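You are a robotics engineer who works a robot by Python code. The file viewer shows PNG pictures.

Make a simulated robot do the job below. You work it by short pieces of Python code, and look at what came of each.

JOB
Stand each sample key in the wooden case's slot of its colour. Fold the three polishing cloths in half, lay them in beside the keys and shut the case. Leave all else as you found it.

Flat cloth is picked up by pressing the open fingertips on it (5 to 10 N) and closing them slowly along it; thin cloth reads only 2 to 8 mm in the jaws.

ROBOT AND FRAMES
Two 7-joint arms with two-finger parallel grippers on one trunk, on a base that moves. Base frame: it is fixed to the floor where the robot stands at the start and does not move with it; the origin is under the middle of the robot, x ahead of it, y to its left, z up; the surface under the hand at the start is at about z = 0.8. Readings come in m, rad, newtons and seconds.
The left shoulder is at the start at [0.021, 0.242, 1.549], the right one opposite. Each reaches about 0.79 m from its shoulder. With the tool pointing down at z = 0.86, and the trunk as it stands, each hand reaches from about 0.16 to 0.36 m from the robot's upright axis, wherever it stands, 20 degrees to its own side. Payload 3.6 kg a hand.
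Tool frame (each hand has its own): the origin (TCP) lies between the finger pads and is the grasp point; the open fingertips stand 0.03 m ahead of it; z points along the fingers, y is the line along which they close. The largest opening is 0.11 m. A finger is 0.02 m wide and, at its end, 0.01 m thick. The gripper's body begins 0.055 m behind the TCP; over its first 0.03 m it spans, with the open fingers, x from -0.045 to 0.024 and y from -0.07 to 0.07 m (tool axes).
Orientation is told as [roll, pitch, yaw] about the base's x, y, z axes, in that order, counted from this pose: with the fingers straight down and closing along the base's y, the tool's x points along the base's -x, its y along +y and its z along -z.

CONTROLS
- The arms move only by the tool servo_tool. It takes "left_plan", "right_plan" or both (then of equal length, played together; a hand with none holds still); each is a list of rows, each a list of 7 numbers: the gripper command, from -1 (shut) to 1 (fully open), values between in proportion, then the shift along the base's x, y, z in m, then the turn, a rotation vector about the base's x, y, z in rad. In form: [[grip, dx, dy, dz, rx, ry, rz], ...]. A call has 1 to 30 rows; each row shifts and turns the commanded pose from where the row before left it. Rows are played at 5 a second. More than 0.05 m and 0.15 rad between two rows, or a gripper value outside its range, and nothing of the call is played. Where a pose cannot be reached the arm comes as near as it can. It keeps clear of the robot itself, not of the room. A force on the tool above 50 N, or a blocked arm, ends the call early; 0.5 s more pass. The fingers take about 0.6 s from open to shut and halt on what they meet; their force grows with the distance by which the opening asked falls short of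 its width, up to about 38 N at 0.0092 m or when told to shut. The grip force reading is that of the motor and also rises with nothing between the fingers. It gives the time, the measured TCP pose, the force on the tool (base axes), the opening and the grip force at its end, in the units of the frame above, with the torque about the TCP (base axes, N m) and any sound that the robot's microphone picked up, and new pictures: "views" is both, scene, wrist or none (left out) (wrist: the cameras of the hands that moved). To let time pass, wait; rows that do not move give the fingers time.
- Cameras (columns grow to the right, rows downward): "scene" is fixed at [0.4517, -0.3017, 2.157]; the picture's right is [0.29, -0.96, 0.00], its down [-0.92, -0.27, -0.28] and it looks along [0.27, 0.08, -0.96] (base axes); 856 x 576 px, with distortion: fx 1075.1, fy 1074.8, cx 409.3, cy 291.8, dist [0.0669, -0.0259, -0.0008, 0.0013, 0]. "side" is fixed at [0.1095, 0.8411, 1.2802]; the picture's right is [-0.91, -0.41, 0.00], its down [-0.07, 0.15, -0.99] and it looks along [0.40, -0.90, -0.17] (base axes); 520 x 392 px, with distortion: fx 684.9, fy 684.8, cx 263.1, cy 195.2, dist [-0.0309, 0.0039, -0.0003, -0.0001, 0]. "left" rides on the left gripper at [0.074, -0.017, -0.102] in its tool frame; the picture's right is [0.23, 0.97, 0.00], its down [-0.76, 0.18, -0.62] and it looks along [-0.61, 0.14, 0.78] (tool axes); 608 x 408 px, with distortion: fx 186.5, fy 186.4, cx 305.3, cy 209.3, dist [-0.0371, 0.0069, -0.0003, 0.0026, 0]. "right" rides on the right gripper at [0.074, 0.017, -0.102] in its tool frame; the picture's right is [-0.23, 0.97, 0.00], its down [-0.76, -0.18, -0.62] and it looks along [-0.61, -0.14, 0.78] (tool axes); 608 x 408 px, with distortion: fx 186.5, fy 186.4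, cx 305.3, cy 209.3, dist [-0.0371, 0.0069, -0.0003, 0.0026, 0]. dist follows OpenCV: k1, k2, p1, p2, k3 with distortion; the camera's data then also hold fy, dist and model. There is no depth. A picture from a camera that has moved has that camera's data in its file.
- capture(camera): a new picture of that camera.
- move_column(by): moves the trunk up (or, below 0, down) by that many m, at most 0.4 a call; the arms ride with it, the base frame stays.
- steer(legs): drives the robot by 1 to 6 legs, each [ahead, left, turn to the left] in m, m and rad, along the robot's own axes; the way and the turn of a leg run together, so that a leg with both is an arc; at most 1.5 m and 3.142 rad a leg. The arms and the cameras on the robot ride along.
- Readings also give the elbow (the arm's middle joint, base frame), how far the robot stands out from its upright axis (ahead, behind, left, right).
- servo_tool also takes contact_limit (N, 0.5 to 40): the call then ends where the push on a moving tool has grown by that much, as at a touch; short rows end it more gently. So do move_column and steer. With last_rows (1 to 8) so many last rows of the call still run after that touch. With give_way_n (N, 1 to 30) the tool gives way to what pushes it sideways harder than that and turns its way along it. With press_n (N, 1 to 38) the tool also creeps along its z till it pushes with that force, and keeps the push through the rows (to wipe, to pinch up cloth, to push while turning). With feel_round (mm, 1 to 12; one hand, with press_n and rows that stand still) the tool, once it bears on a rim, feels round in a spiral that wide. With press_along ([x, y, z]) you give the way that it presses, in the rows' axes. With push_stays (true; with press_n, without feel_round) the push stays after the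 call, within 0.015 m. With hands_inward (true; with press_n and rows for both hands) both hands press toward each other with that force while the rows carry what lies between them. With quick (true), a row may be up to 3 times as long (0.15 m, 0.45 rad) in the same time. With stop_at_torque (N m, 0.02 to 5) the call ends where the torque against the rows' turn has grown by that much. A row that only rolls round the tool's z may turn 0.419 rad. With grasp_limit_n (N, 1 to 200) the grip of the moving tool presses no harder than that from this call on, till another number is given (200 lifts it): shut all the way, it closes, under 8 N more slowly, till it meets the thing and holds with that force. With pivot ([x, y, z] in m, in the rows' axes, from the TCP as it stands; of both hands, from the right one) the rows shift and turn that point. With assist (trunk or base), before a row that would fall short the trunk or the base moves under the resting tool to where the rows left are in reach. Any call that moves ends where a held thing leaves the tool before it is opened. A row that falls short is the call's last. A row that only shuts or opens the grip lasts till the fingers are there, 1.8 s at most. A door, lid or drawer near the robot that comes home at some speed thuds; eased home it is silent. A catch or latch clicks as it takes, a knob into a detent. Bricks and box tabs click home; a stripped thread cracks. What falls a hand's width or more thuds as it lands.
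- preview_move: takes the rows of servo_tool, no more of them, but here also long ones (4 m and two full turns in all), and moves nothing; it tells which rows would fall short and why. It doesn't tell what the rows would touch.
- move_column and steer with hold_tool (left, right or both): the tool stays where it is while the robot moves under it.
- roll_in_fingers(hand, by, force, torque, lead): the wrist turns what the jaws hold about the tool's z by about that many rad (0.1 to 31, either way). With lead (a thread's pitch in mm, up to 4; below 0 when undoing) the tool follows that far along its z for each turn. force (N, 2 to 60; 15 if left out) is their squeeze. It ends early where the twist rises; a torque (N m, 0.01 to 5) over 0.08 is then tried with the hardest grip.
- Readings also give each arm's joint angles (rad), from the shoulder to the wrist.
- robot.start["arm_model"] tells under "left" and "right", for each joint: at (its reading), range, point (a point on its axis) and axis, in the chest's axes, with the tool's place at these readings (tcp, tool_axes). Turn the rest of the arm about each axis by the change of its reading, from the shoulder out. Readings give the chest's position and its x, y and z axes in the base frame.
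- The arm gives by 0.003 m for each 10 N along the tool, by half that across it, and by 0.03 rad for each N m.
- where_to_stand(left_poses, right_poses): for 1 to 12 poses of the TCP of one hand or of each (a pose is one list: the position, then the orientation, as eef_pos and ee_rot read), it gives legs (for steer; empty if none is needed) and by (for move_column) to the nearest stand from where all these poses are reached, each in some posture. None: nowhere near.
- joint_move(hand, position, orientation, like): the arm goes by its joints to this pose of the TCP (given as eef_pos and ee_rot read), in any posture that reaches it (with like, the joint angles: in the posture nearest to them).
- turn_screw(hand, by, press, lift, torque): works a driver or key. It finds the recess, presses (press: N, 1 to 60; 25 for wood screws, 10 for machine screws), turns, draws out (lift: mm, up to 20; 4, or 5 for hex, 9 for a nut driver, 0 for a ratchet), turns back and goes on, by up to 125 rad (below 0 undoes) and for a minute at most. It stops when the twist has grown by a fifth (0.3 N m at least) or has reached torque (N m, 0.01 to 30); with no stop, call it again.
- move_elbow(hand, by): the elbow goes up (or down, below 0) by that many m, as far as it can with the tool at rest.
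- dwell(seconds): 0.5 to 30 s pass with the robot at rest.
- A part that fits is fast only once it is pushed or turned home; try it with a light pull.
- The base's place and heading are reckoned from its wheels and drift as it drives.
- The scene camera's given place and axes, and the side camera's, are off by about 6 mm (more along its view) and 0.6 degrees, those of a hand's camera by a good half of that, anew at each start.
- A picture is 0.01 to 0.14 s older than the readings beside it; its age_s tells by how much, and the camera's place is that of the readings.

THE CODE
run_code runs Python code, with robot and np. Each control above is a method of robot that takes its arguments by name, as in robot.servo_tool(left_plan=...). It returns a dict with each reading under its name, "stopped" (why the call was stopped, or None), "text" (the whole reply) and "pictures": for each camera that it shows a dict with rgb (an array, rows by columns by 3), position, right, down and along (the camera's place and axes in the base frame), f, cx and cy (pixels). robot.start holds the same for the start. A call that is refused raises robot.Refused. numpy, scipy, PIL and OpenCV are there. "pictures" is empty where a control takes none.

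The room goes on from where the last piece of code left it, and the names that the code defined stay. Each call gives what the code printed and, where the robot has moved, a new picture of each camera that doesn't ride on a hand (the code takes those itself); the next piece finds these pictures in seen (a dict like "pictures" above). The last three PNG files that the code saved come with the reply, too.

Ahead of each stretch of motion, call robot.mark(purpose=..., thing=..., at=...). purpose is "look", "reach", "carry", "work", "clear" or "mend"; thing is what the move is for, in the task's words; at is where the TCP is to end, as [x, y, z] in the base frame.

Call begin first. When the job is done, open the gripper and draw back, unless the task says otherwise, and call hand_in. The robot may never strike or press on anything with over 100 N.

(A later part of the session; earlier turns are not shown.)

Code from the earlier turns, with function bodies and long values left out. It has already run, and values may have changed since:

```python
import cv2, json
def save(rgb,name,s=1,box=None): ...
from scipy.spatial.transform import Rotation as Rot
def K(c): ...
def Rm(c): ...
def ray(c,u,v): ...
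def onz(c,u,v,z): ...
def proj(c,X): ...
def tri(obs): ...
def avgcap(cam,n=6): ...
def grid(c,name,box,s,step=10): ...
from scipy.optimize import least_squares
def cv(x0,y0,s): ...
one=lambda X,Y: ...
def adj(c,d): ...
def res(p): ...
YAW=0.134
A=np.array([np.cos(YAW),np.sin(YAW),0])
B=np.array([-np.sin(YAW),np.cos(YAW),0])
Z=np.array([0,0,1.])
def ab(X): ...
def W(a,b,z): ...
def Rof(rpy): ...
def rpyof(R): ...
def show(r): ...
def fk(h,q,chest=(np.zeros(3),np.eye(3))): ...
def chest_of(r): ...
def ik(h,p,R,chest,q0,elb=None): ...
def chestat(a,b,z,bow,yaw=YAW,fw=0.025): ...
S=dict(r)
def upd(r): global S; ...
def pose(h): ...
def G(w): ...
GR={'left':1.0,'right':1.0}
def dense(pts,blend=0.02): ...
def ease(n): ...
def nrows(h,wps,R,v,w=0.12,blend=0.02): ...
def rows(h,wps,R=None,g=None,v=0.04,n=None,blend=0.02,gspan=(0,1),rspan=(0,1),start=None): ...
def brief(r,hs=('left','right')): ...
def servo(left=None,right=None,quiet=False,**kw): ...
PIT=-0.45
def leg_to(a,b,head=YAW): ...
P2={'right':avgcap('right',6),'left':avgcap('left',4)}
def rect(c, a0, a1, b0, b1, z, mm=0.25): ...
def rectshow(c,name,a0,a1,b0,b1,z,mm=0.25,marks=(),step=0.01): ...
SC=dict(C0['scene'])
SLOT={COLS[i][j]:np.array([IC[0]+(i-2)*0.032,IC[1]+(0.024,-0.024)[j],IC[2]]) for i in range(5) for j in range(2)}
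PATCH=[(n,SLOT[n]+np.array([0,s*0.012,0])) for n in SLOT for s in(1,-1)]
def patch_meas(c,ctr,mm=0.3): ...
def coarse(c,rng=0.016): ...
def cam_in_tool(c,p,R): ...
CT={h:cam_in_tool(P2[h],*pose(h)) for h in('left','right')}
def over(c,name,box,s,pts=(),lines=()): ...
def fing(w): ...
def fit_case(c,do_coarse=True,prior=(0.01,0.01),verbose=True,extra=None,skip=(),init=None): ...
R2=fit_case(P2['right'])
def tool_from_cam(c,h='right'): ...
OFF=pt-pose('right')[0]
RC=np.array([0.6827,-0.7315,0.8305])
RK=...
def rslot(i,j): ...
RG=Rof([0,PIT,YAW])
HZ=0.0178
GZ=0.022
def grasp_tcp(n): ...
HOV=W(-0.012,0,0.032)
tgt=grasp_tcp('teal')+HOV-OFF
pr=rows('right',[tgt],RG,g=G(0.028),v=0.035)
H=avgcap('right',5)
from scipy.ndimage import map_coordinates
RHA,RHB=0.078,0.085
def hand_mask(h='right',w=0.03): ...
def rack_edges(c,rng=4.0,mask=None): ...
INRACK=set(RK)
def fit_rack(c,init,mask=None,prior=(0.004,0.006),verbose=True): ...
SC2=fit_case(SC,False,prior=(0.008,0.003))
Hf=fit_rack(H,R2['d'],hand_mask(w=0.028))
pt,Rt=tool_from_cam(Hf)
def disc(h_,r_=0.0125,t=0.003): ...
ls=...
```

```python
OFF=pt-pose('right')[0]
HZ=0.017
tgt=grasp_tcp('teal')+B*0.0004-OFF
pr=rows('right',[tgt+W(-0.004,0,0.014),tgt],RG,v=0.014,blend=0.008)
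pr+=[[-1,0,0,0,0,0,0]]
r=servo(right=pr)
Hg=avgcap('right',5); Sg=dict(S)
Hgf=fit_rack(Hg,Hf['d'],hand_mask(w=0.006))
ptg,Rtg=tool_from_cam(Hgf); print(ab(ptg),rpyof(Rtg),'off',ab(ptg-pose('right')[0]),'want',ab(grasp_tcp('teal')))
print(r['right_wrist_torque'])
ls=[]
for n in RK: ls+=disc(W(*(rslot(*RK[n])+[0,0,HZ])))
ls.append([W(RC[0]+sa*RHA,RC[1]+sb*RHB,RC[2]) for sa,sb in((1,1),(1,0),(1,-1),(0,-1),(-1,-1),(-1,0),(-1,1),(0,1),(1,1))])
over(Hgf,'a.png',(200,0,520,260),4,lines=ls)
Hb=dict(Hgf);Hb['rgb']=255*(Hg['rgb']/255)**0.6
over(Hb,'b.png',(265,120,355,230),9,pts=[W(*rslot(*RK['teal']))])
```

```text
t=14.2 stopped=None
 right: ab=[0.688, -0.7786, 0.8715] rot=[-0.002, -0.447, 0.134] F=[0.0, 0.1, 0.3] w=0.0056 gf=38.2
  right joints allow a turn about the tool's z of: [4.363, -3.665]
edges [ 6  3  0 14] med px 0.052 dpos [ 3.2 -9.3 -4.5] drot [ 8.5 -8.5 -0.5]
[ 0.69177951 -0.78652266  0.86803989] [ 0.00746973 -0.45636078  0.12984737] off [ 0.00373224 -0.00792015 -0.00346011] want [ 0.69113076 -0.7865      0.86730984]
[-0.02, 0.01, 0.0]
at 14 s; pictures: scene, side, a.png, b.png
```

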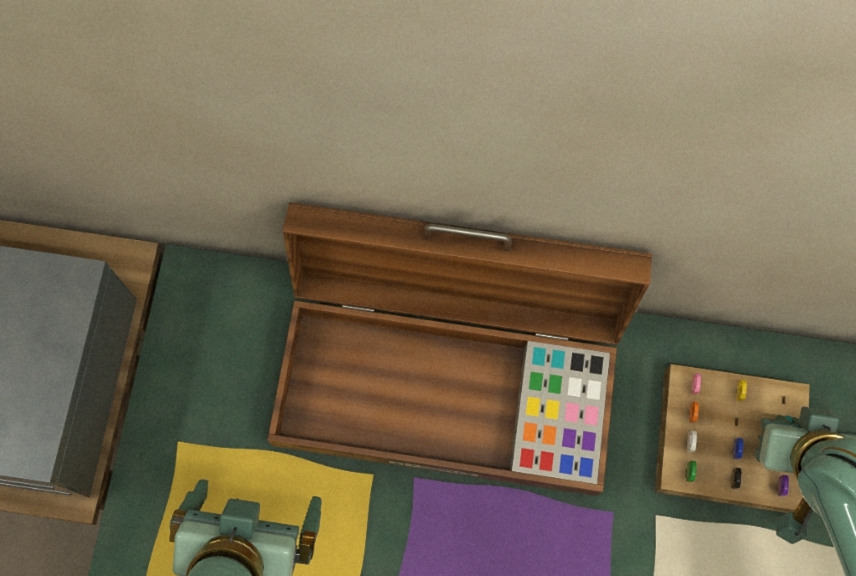

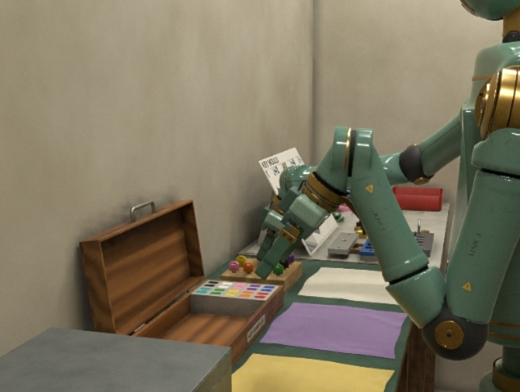

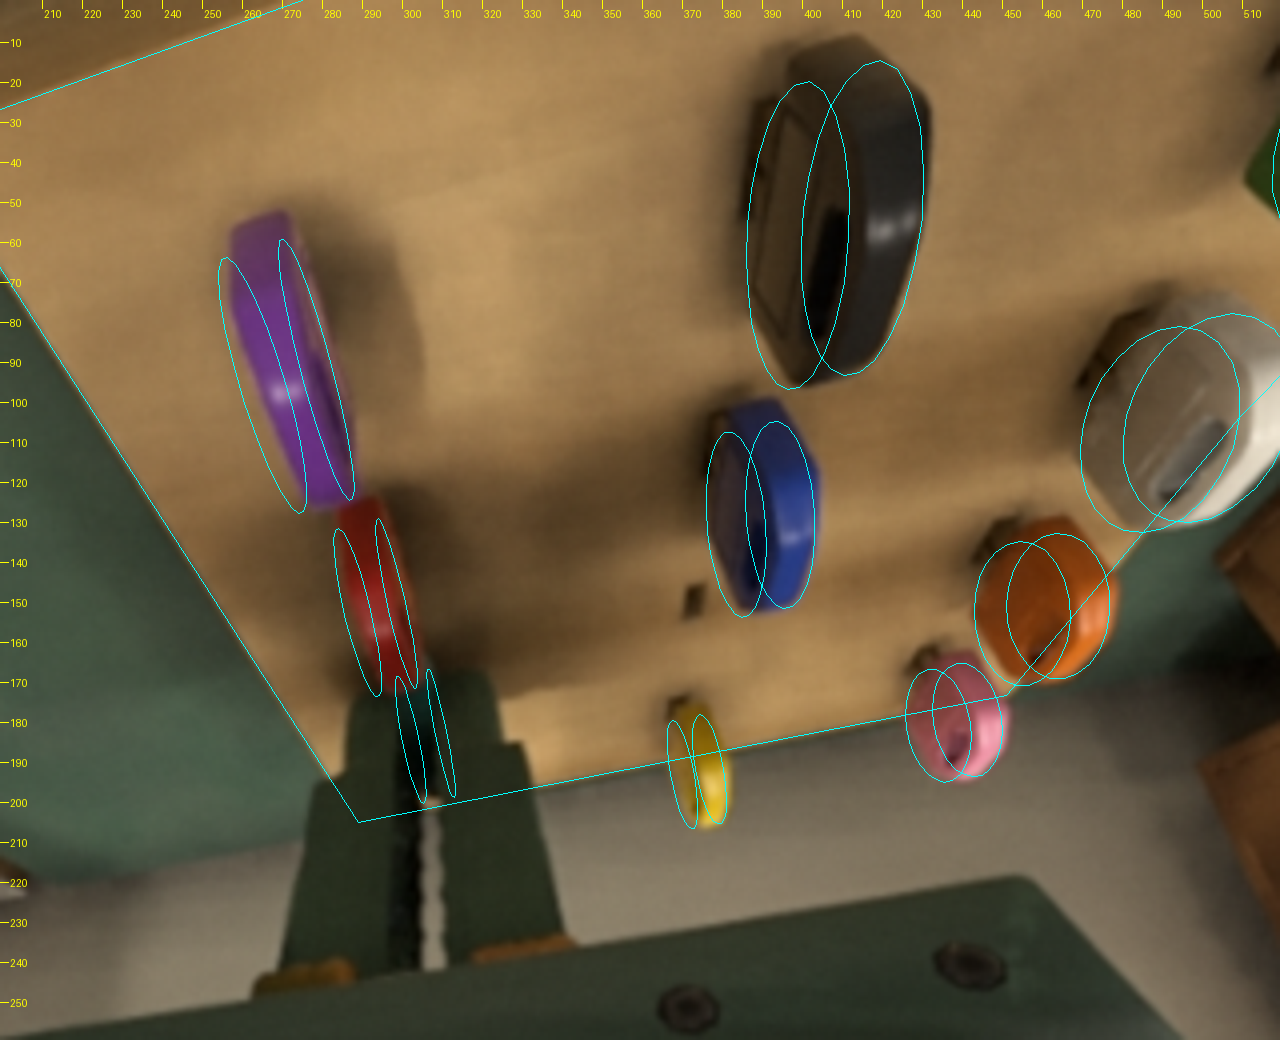

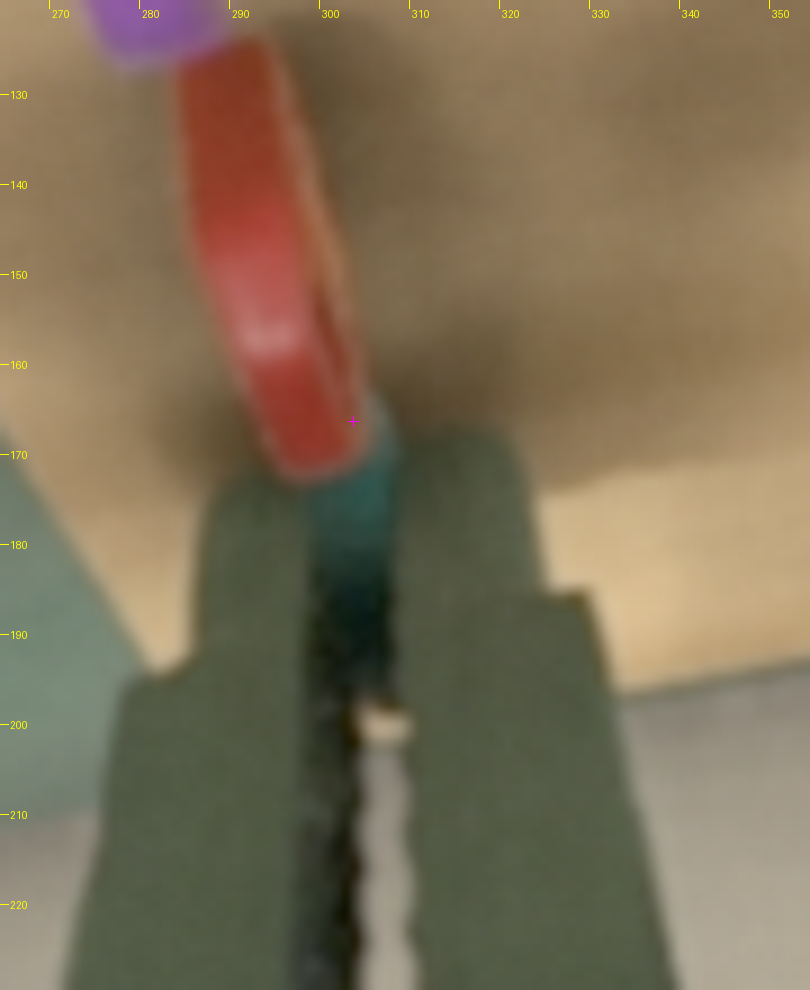

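```python
OFF=ptg-pose('right')[0]
KO=ptg-W(*rslot(*RK['teal']))   # tcp minus the key's point at rack-top level
p0=pose('right')[0]
hov=W(*SLOT['teal'])+KO+Z*0.038-OFF
top=p0+Z*0.072
pr=rows('right',[top,np.r_[hov[:2],top[2]]+W(0,-0.02,0),hov],RG,v=0.03,blend=0.025)
print(len(pr),robot.preview_move(right_plan=pr)['text'])
robot.mark(purpose="carry",thing="teal sample key",at=list(map(float,hov-Z*0.038)))
r=servo(right=pr)
INRACK.discard('teal')
H=avgcap('right',5); save(H['rgb'],'r.png',2)
Hc=fit_case(H,init=Hgf['d'],prior=(0.004,0.005))
pt,Rt=tool_from_cam(Hc); print(ab(pt),rpyof(Rt),'off',ab(pt-pose('right')[0]))
Hb=dict(Hc);Hb['rgb']=255*(H['rgb']/255)**0.7
kp=pt+Rt@Rtg.T@(-KO)
over(Hb,'b.png',(255,105,355,205),10,pts=[W(*SLOT['teal']),kp,kp-Z*0.01,kp-Z*0.02,kp-Z*0.03])
print(ab(kp),SLOT['teal'])
```

```text
15 every row is in reach
t=17.7 stopped=None
 right: ab=[0.728, -0.484, 0.9214] rot=[-0.002, -0.454, 0.142] F=[0.2, 0.2, 0.0] w=0.0056 gf=38.1
  right joints allow a turn about the tool's z of: [2.269, -4.363]
patches 12 rms px 0.157 dpos [ 1.8 -8.3 -3.4] drot [ 6.2 -7.4 -2.8]
[ 0.73033685 -0.4914569   0.91897815] [ 0.00615833 -0.46226834  0.13497865] off [ 0.00237229 -0.00746251 -0.00242185]
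[ 0.73947879 -0.4914376   0.88149157] [ 0.7419 -0.493   0.8423]
at 18 s; pictures: scene, side, r.png, b.png
```

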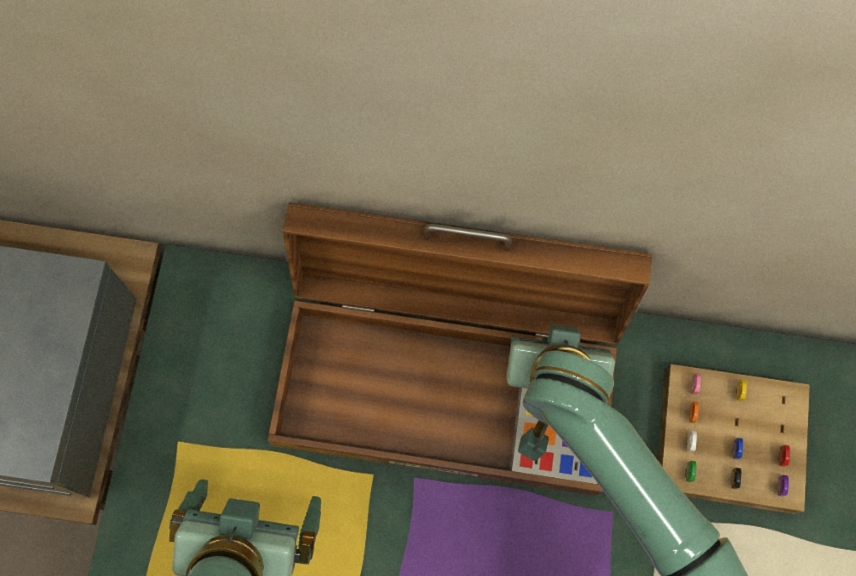

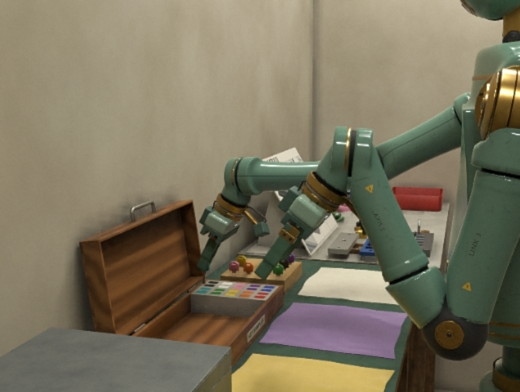

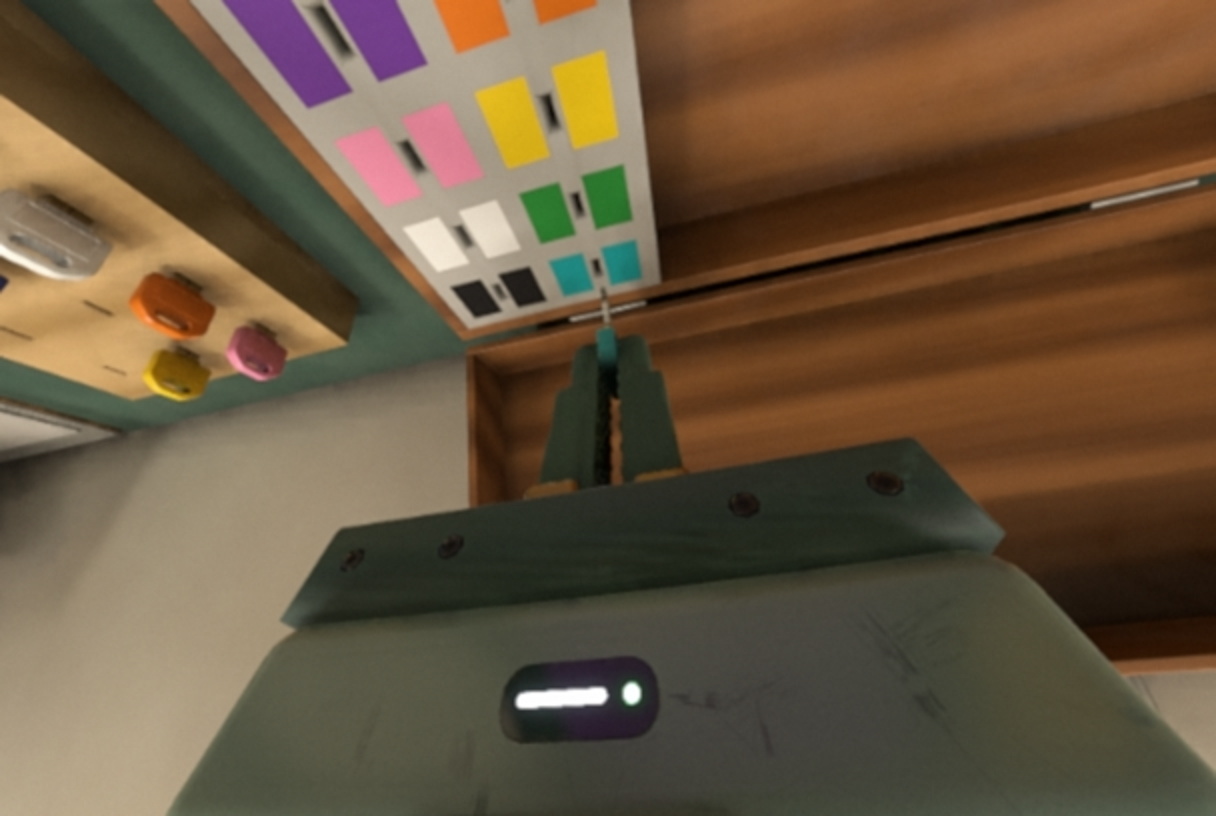

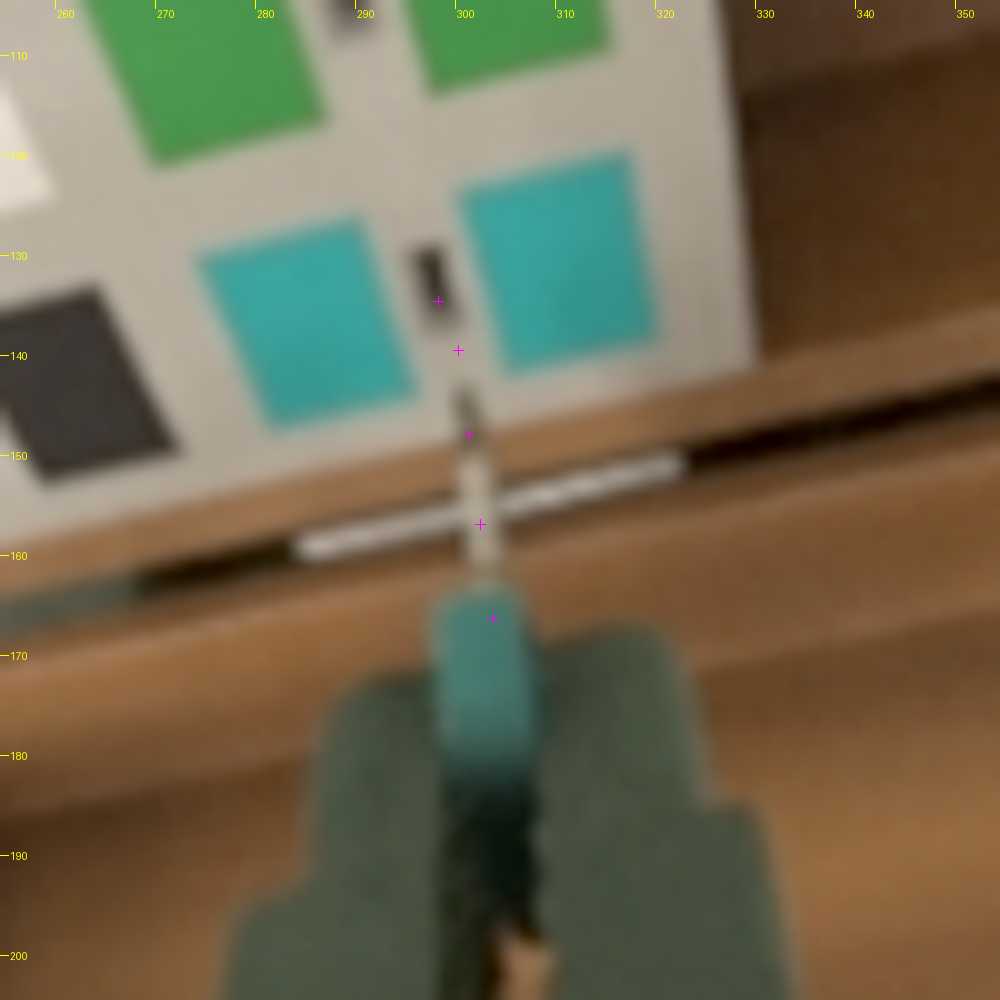

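```python
BL=0.024
KT=Rtg.T@(-KO-Z*BL)     # key tip in tool frame
tip=pt+Rt@KT; print(ab(tip))
OFF=pt-pose('right')[0]
want=W(*SLOT['teal'])+B*0.0002+Z*0.003
p0=pose('right')[0]; tgt=p0+want-tip
pr=rows('right',[tgt],None,n=2)
r=servo(right=pr)
print('err',ab(pose('right')[0]-tgt)*1000)
H=avgcap('right',5)
Hc2=fit_case(H,do_coarse=False,init=Hc['d'],prior=(0.004,0.005))
pt,Rt=tool_from_cam(Hc2); print(ab(pt),rpyof(Rt),'off',ab(pt-pose('right')[0]))
tip=pt+Rt@KT; print(ab(tip)-SLOT['teal'])
Hb=dict(Hc2);Hb['rgb']=255*(H['rgb']/255)**0.7
over(Hb,'b.png',(265,115,345,195),12,pts=[W(*SLOT['teal']),tip])
```

```text
[ 0.73962059 -0.49146572  0.85749201]
t=18.5 stopped=None
 right: ab=[0.7307, -0.4857, 0.9085] rot=[-0.002, -0.454, 0.142] F=[0.3, -0.2, 0.0] w=0.0056 gf=38.3
  right joints allow a turn about the tool's z of: [2.269, -4.363]
err [ 0.42091404 -0.34150227 -0.70799236]
patches 12 rms px 0.22 dpos [ 2.  -8.  -3.5] drot [ 4.  -7.1 -3.1]
[ 0.73319296 -0.49297551  0.90585011] [ 0.00319858 -0.46136148  0.13591041] off [ 0.00252808 -0.00730534 -0.00264989]
[ 0.00052114 -0.00015092  0.00205585]
at 19 s; pictures: scene, side, b.png
```

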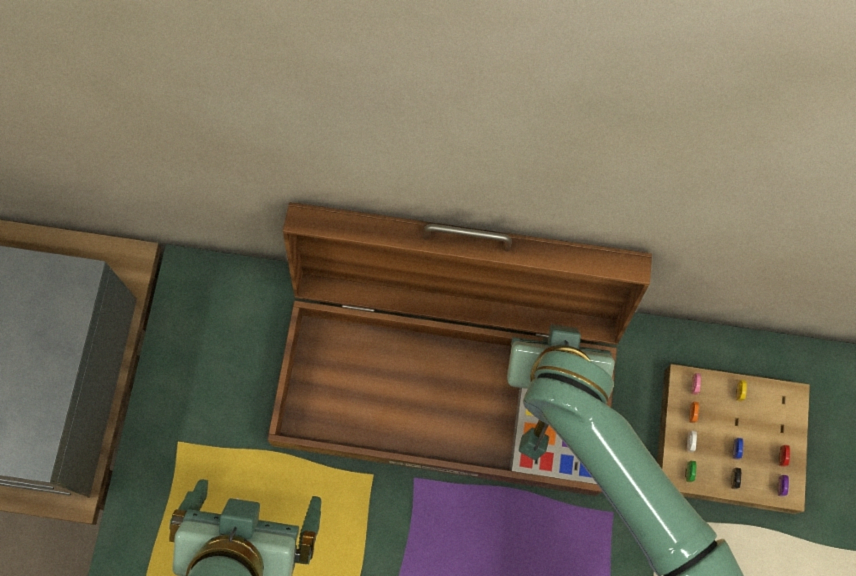

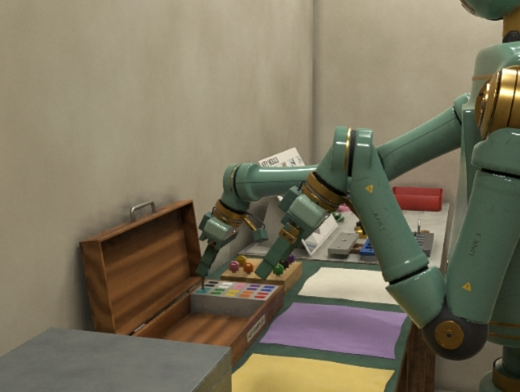

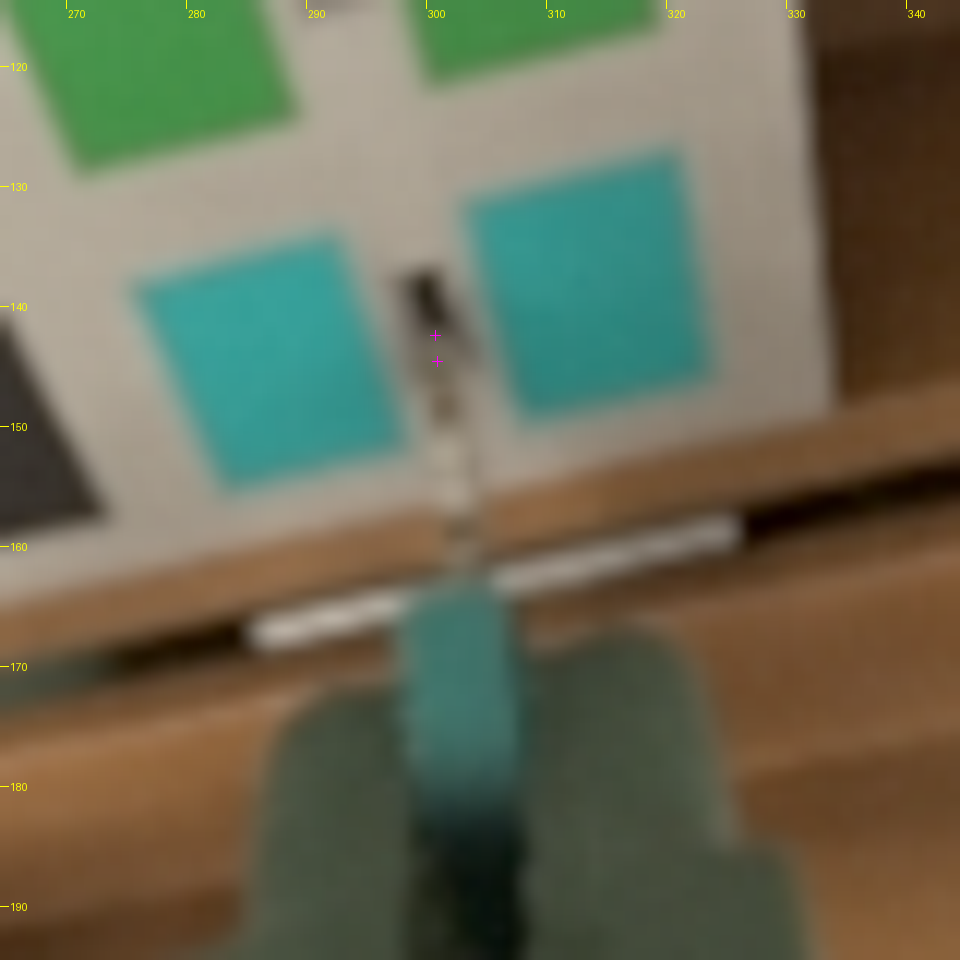

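```python
p0=pose('right')[0]
d0=W(-0.0004,0.0002,0)
pr=[[-1,*(d0+Z*-0.004),0,0,0]]+[[-1,0,0,-0.005,0,0,0]]*3+[[-1,0,0,-0.004,0,0,0]]+[[-1,0,0,-0.002,0,0,0]]*4
pr=[[float(x) for x in row] for row in pr]
r=servo(right=pr,contact_limit=6)
print('moved',ab(pose('right')[0]-p0)*1000, r['right_wrist_torque'])
H=avgcap('right',4)
Hc3=fit_case(H,do_coarse=False,init=Hc2['d'],prior=(0.004,0.005))
pt,Rt=tool_from_cam(Hc3); print(ab(pt),rpyof(Rt),'off',ab(pt-pose('right')[0]))
tip=pt+Rt@KT; print(ab(tip)-SLOT['teal'])
Hb=dict(Hc3);Hb['rgb']=255*(H['rgb']/255)**0.7
over(Hb,'b.png',(265,125,345,205),12,pts=[W(*SLOT['teal'])])
```

```text
t=21.0 stopped=stopped in row 9 (right hand): the force on the tool changed by as much as was asked; the commanded pose now lies on the row's line, as far along as the tool got
 right: ab=[0.7306, -0.4864, 0.882] rot=[-0.002, -0.454, 0.142] F=[-0.3, -0.2, 2.1] w=0.0056 gf=37.6
  right joints allow a turn about the tool's z of: [2.443, -4.363]
  stopped in row 9 (right hand): the force on the tool changed by as much as was asked; the commanded pose now lies on the row's line, as far along as the tool got
moved [ -0.09351954  -0.6937248  -26.5       ] [-0.04, 0.02, 0.0]
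patches 9 rms px 0.274 dpos [ 1.9 -8.1 -3.5] drot [ 4.4 -8.2 -3.5]
[ 0.73317976 -0.49360088  0.87943823] [ 0.00302875 -0.46268839  0.13579724] off [ 0.0026084  -0.00723698 -0.00256177]
[ 0.00058951 -0.00078723 -0.0243437 ]
at 21 s; pictures: scene, side, b.png
```

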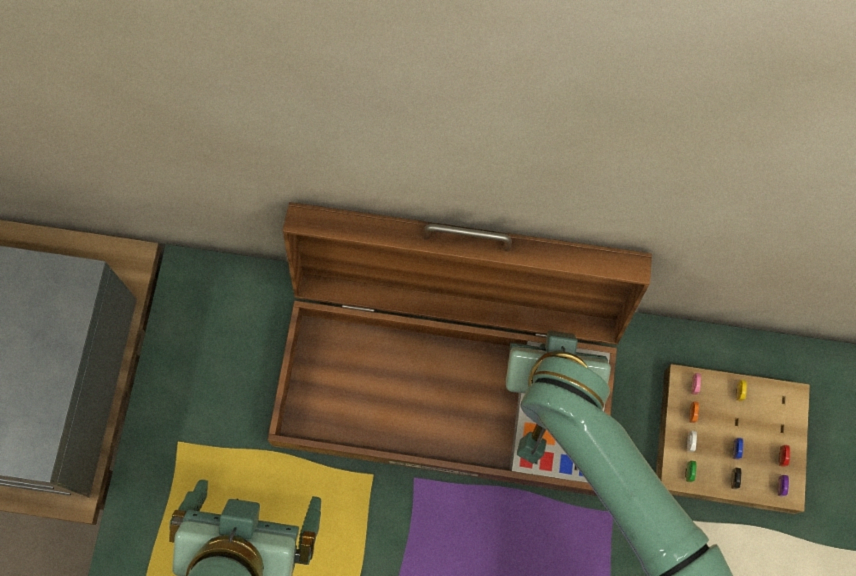

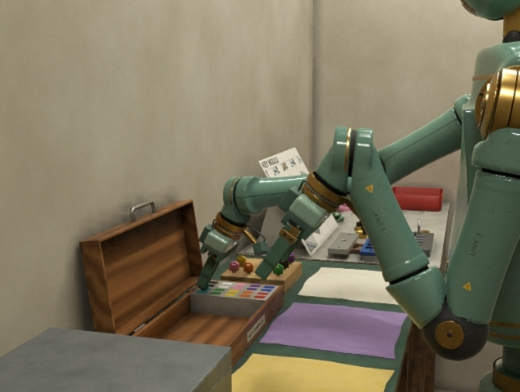

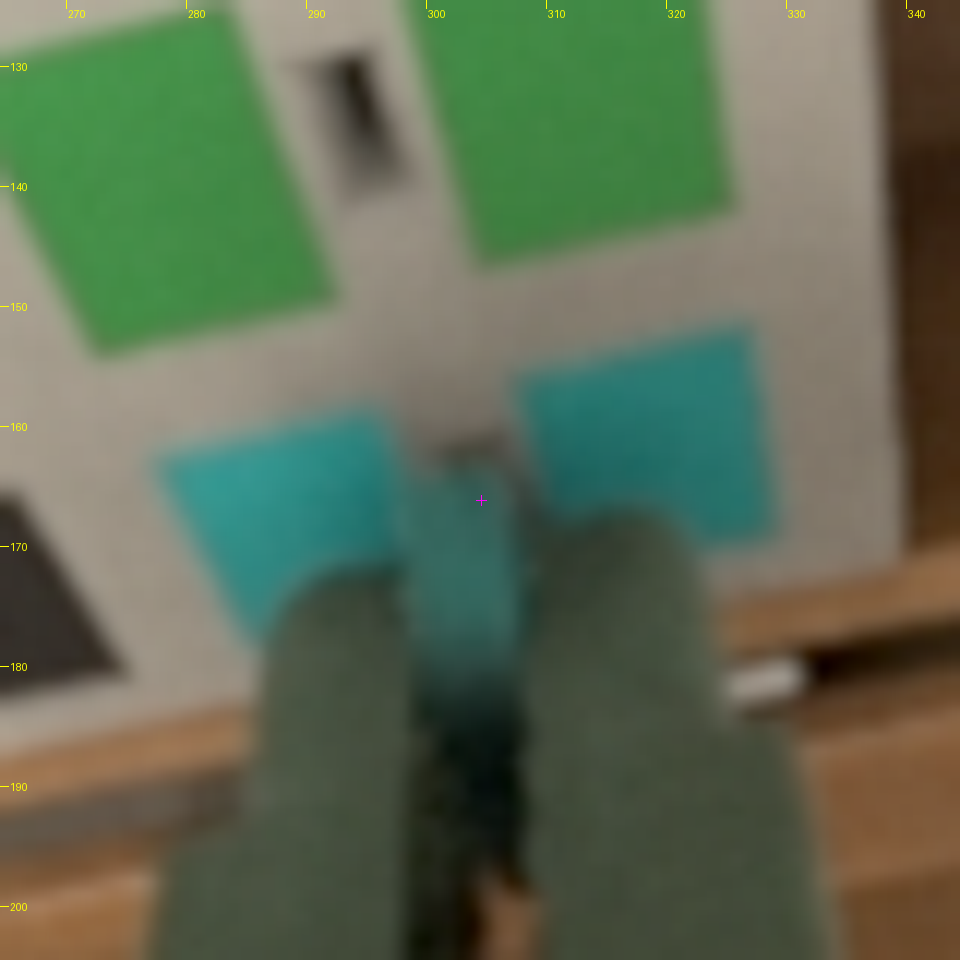

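```python
CMD={'right':(W(0.7306,-0.4858,0.8820),RG.copy())}
def cmove(h,wps,R=None,g=None,pre=(),post=(),kw={},quiet=False,**k):
    p,Rc=CMD[h]
    n=k.pop('n',None)
    if n is None:
        D=dense([p]+list(wps),k.get('blend',0.02)); Ln=np.linalg.norm(np.diff(D,axis=0),axis=1).sum(); n=1
        an=0 if R is None else np.linalg.norm(Rot.from_matrix(R@Rc.T).as_rotvec())
        while np.diff(ease(n)).max()*Ln>k.get('v',0.04) or np.diff(ease(n)).max()*an>0.12: n+=1
    if len(pre): GR[h]=pre[-1][0]
    pl=list(pre)+rows(h,wps,R,g,n=n,start=(p,Rc),**k)+list(post)
    r=servo(**{h:pl},quiet=quiet,**kw)
    tot=np.array(pl)[:,1:].sum(0)
    CMD[h]=(p+tot[:3],Rc if R is None else R)
    return r
def offset_at(b):
    t=(b+0.7865)/(0.7865-0.493); return W(*((1-t)*np.array([0.0037,-0.0080,-0.0036])+t*np.array([0.0025,-0.0073,-0.0026])))
def dinit(b):
    t=(b+0.7865)/(0.7865-0.493); return (1-t)*Hgf['d']+t*Hc2['d']
KTY=KT[1]
LOG={}
def reach_key(n):
    g_=grasp_tcp(n)+B*0.0004; tgt=g_-offset_at(g_@B)
    p=CMD['right'][0]
    up=p+W(-0.008,0,0.042); ov=tgt+W(-0.012,0,0); ov[2]=up[2]-0.004
    robot.mark(purpose="clear",thing="sample key just placed",at=list(map(float,up)))
    r=cmove('right',[up,ov,tgt+W(-0.002,0,0.008)],pre=[[G(0.026),0,0,0,0,0,0]],v=0.03,blend=[0.012,0.016],quiet=True,post=[]) if False else None
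    return tgt,up,ov
def pick(n):
    global KT,Rgr
    g_=grasp_tcp(n)+B*0.0004; tgt=g_-offset_at(g_@B)
    p=CMD['right'][0]
    up=p+W(-0.008,0,0.046); ov=tgt+W(-0.012,0,0); ov[2]=up[2]-0.004
    near=tgt+W(-0.002,0,0.010)
    robot.mark(purpose="reach",thing=n+" sample key",at=list(map(float,tgt)))
    g=G(0.028); st=(tgt-near)
    r=cmove('right',[up,ov,near],pre=[[g,0,0,0,0,0,0]],v=0.03,blend=[0.014,0.016],post=[[g,*map(float,st*0.7),0,0,0],[g,*map(float,st*0.3),0,0,0],[-1,0,0,0,0,0,0]])
    print(' track',np.round(ab(pose('right')[0]-CMD['right'][0])*1000,1))
    Hh=avgcap('right',4)
    assert r['stopped'] is None and 0.004<r['right_gripper_width']<0.0075, 'grasp?'
    Hf_=fit_rack(Hh,dinit(g_@B),hand_mask(w=0.006),prior=(0.0015,0.003))
    p_,R_=tool_from_cam(Hf_); print(' off',np.round(ab(p_-pose('right')[0])*1000,1),'grasp err',np.round(ab(p_-g_)*1000,1))
    KT=R_.T@(W(*rslot(*RK[n]))-Z*BL-p_); print(' KT',np.round(KT*1000,1)); KT[1]=KTY
    INRACK.discard(n); LOG[n]={'grasp':Hf_,'KT':KT.copy()}
def carry(n):
    s=W(*SLOT[n]); Rn=Rot.from_rotvec(dinit(SLOT[n][1])[3:]).as_matrix()@RG
    hov=s+Z*0.006-Rn@KT-offset_at(SLOT[n][1])
    p=CMD['right'][0]; top=p+Z*0.076
    robot.mark(purpose="carry",thing=n+" sample key",at=list(map(float,hov-Z*0.03)))
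    r=cmove('right',[top,np.r_[hov[:2],top[2]],hov],v=0.03,blend=[0.022,0.014])
    print(' track',np.round(ab(pose('right')[0]-CMD['right'][0])*1000,1))
    assert r['stopped'] is None and 0.004<r['right_gripper_width']<0.0075, 'lost?'
    Hh=avgcap('right',4)
    Hc_=fit_case(Hh,do_coarse=False,init=dinit(SLOT[n][1]),prior=(0.003,0.004))
    p_,R_=tool_from_cam(Hc_); tip=p_+R_@KT; e=ab(tip-s)
    print(' off',np.round(ab(p_-pose('right')[0])*1000,1),'tip err',np.round(e*1000,1))
    LOG[n].update(hov=Hc_,e=e)
    Hb=dict(Hc_);Hb['rgb']=255*(np.clip(Hh['rgb'],0,255)/255)**0.7
    over(Hb,f'hov_{n}.png',(265,115,345,195),7,pts=[s,tip])
    return e
def insert(n,e):
    d0=W(-e[0],-e[1]+0.0003,0); depth=e[2]+BL
    p=CMD['right'][0]; m0=pose('right')[0]
    steps=[0.002,0.004]; rest=depth+0.0005-0.006-0.005; steps+=[rest/4]*4+[0.003,0.002,0.002]
    pl=[[-1.,*map(float,(d0 if i==0 else 0*d0)-Z*s_),0,0,0] for i,s_ in enumerate(steps)]
    r=servo(right=pl,contact_limit=5,quiet=True)
    m=pose('right')[0]; c=p+d0; c[2]=m[2]; CMD['right']=(c,CMD['right'][1])
    short=depth-(m0[2]-m[2])
    print(' insert',n,'stopped' if r['stopped'] else 'no stop','short by mm',round(short*1000,1),'F',r['right_contact_force'],'w',r['right_gripper_width'],'lat',np.round(ab(m-m0-d0)[:2]*1000,1))
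    assert abs(short)<0.0022,'not seated'
pick('black'); e=carry('black')
save(LOG['black']['grasp']['rgb'],'g.png',1.5)
```

```text
t=25.7 stopped=None
 right: ab=[0.6153, -0.7236, 0.871] rot=[-0.002, -0.452, 0.134] F=[0.1, -2.2, 1.4] w=0.0056 gf=38.6
  right joints allow a turn about the tool's z of: [2.967, -4.189]
 track [-0.3 -0.4  0.3]
edges [ 0 13 13  5] med px 0.03 dpos [ 3.2 -9.1 -4.7] drot [ 7.7 -7.7 -1.5]
 off [ 3.7 -7.8 -4.1] grasp err [-0.1 -0.3 -0.4]
 KT [18.2 -0.5 58.4]
t=28.8 stopped=None
 right: ab=[0.7291, -0.5332, 0.9121] rot=[0.004, -0.452, 0.134] F=[-0.1, -0.1, 0.6] w=0.0056 gf=38.2
  right joints allow a turn about the tool's z of: [2.443, -4.363]
 track [-0.6  0.3  0.6]
patches 9 rms px 0.422 dpos [ 2.4 -8.  -3.2] drot [ 2.4 -4.2 -0.9]
 off [ 3.  -7.  -2.8] tip err [-0.3  0.7  6.5]
at 29 s; pictures: scene, side, hov_black.png, g.png
```

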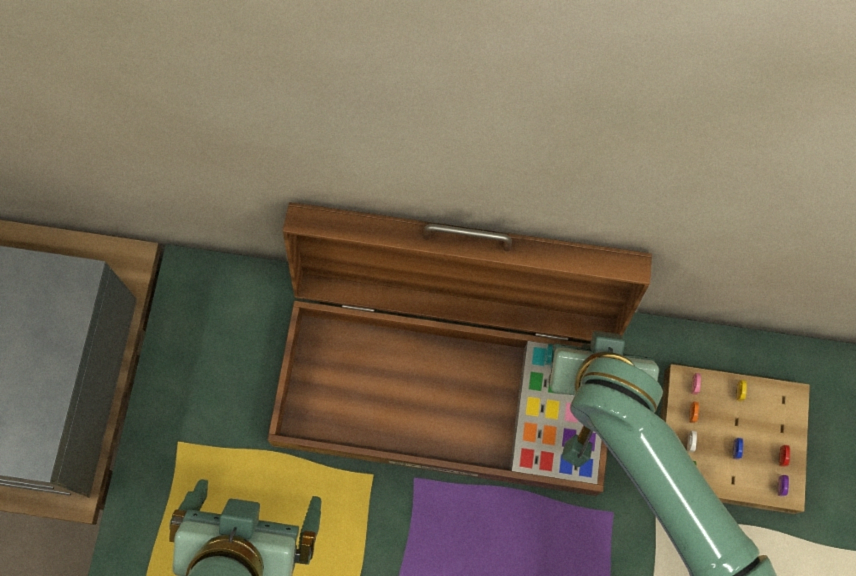

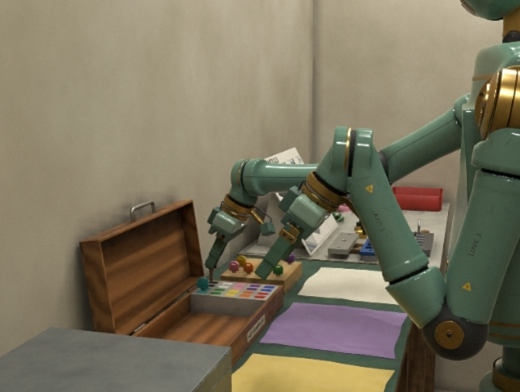

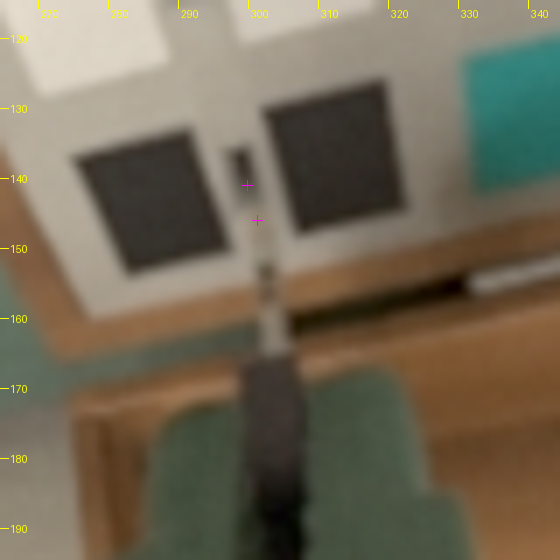

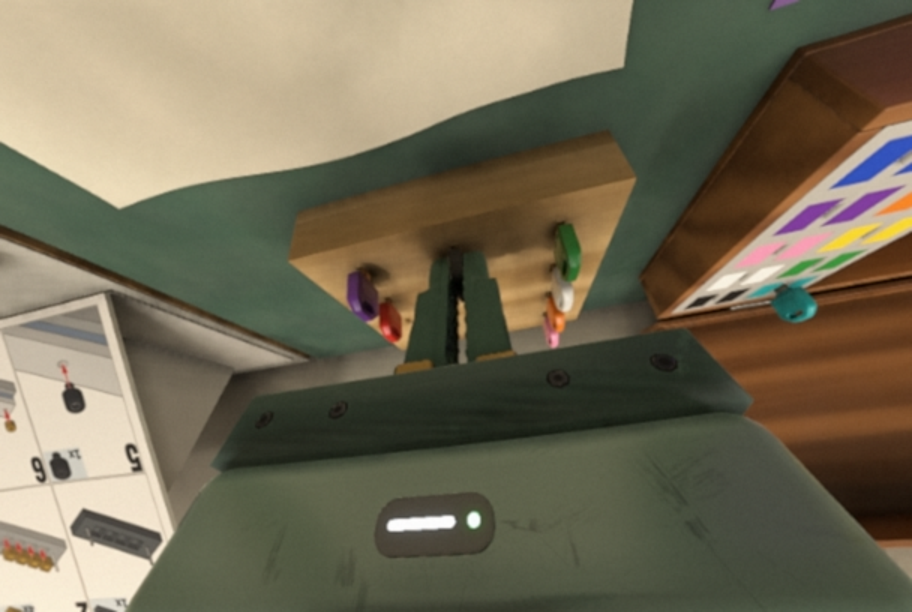

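```python
print(KTY)
insert('black',e)
BOFF={'green':-0.0003}
def pick(n):
    global KT
    g_=grasp_tcp(n)+B*BOFF.get(n,0.0001); tgt=g_-offset_at(g_@B)
    p=CMD['right'][0]
    up=p+W(-0.008,0,0.046); ov=tgt+W(-0.012,0,0); ov[2]=up[2]-0.004
    near=tgt+W(-0.002,0,0.010)
    robot.mark(purpose="reach",thing=n+" sample key",at=list(map(float,tgt)))
    g=G(0.028); st=(tgt-near)
    r=cmove('right',[up,ov,near],pre=[[g,0,0,0,0,0,0]],v=0.03,blend=[0.014,0.016],post=[[g,*map(float,st*0.7),0,0,0],[g,*map(float,st*0.3),0,0,0],[-1,0,0,0,0,0,0]],quiet=True)
    print(n,'t',r['t'],r['stopped'],'F',r['right_contact_force'],'w',r['right_gripper_width'],' track',np.round(ab(pose('right')[0]-CMD['right'][0])*1000,1),[k for k in r if 'sound' in k or 'hear' in k])
    Hh=avgcap('right',4)
    assert r['stopped'] is None and 0.004<r['right_gripper_width']<0.0075, 'grasp?'
    Hf_=fit_rack(Hh,dinit(g_@B),hand_mask(w=0.006),prior=(0.0015,0.003))
    p_,R_=tool_from_cam(Hf_); print(' off',np.round(ab(p_-pose('right')[0])*1000,1),'grasp err',np.round(ab(p_-g_)*1000,1))
    KT=R_.T@(W(*rslot(*RK[n]))-Z*BL-p_); print(' KT',np.round(KT*1000,1)); KT[1]=KTY
    INRACK.discard(n); LOG[n]={'grasp':Hf_,'KT':KT.copy()}
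pick('green'); e=carry('green')
save(LOG['green']['grasp']['rgb'],'g.png',1.5)
```

```text
-0.00038230587882554185
 insert black stopped short by mm 20.1 F [-0.5, -0.7, 0.8] w 0.0056 lat [ 0.9 -0.3]
Traceback (most recent call last):
  File "code22", line 3, in <module>
    insert('black',e)
    ~~~~~~^^^^^^^^^^^
  File "code21", line 70, in insert
    assert abs(short)<0.0022,'not seated'
           ^^^^^^^^^^^^^^^^^
AssertionError: not seated
at 30 s; pictures: scene, side
```

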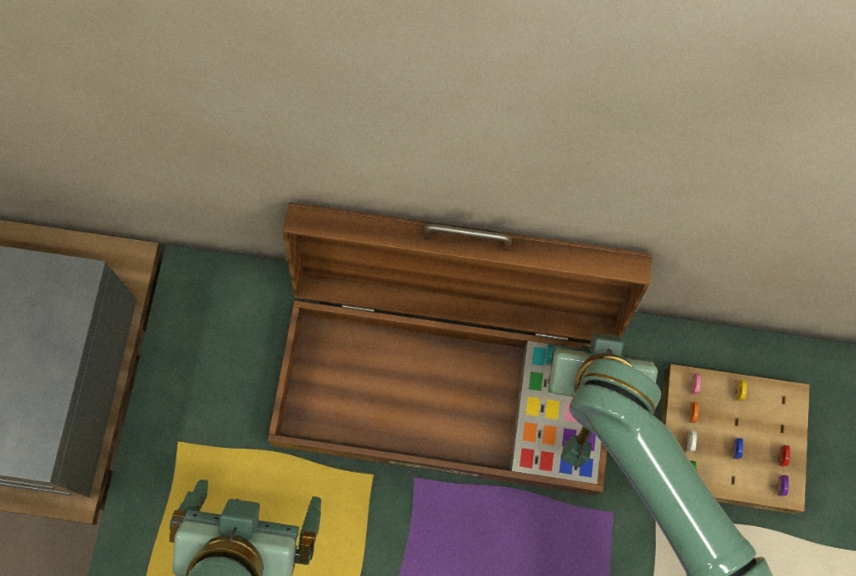

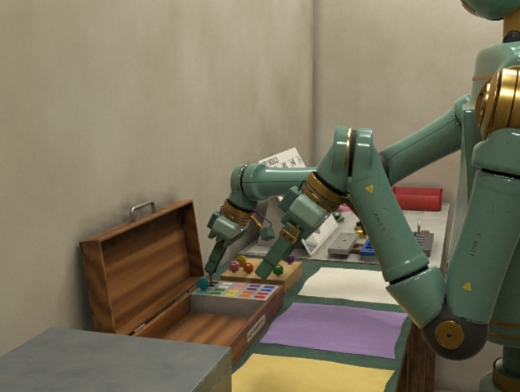

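```python
print(S['text'])
H=avgcap('right',8)
Hc4=fit_case(H,do_coarse=False,init=LOG['black']['hov']['d'],prior=(0.003,0.004))
pt,Rt=tool_from_cam(Hc4); tip=pt+Rt@KT; print(ab(pt-pose('right')[0]),(ab(tip)-SLOT['black'])*1000)
Hb=dict(Hc4);Hb['rgb']=255*(np.clip(H['rgb'],0,255)/255)**0.7
s=W(*SLOT['black'])
over(Hb,'a.png',(275,125,335,185),14,pts=[s,tip],lines=[[s+W(sa*0.005,sb*0.0017,0) for sa,sb in((1,1),(1,-1),(-1,-1),(-1,1),(1,1))]])
Hb=dict(LOG['black']['hov']);Hb['rgb']=255*(np.clip(Hb['rgb'],0,255)/255)**0.7
over(Hb,'b.png',(275,125,335,185),14)
sd=avgcap('side',8); grid(sd,'c.png',(185,250,245,305),16,5)
```

```text
t: 30.2
left_eef_pos: [0.5108, -0.1173, 1.0199]
left_ee_rot: [0.004, -0.6, 0.136]
left_contact_force: [0.3, -0.7, -0.4]
left_wrist_torque: [0.07, 0.02, 0.04]
left_gripper_width: 0.1099
left_gripper_force: 0.0
left_joint angles: [0.258, 0.059, -0.166, 2.494, 1.223, -2.808, 1.407]
left_elbow: [0.2399, -0.1099, 0.9391]
right_eef_pos: [0.7951, -0.4316, 0.9017]
right_ee_rot: [0.002, -0.452, 0.134]
right_contact_force: [-0.5, -0.7, 0.8]
right_wrist_torque: [-0.04, 0.09, 0.0]
right_gripper_width: 0.0056
right_gripper_force: 38.1
right_joint angles: [1.058, 0.281, -1.012, 1.147, 1.038, -1.506, 1.164]
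right_elbow: [0.5, -0.6389, 1.079]
right joints allow a turn about the tool's z of: [2.443, -4.363]
trunk travel left (down, up): [-0.358, 0.405]
robot x, y, heading: [0.1444, -0.3828, 0.139]
stands out: [0.66, 0.29, 0.31, 0.38]
chest position: [0.1806, -0.3767, 1.2445]
chest axes: [[0.9851, 0.1394, -0.1008], [-0.1401, 0.9901, 0.0], [0.0999, 0.0141, 0.9949]]
stopped in row 5 (right hand): the force on the tool changed by as much as was asked; the commanded pose now lies on the row's line, as far along as the tool got
patches 8 rms px 0.188 dpos [ 2.4 -8.3 -3.2] drot [ 3.1 -4.4  0.1]
[ 0.00256821 -0.00708753 -0.00238659] [ 0.42237003 -0.13223502 -3.43814118]
at 30 s; pictures: a.png, b.png, c.png
```

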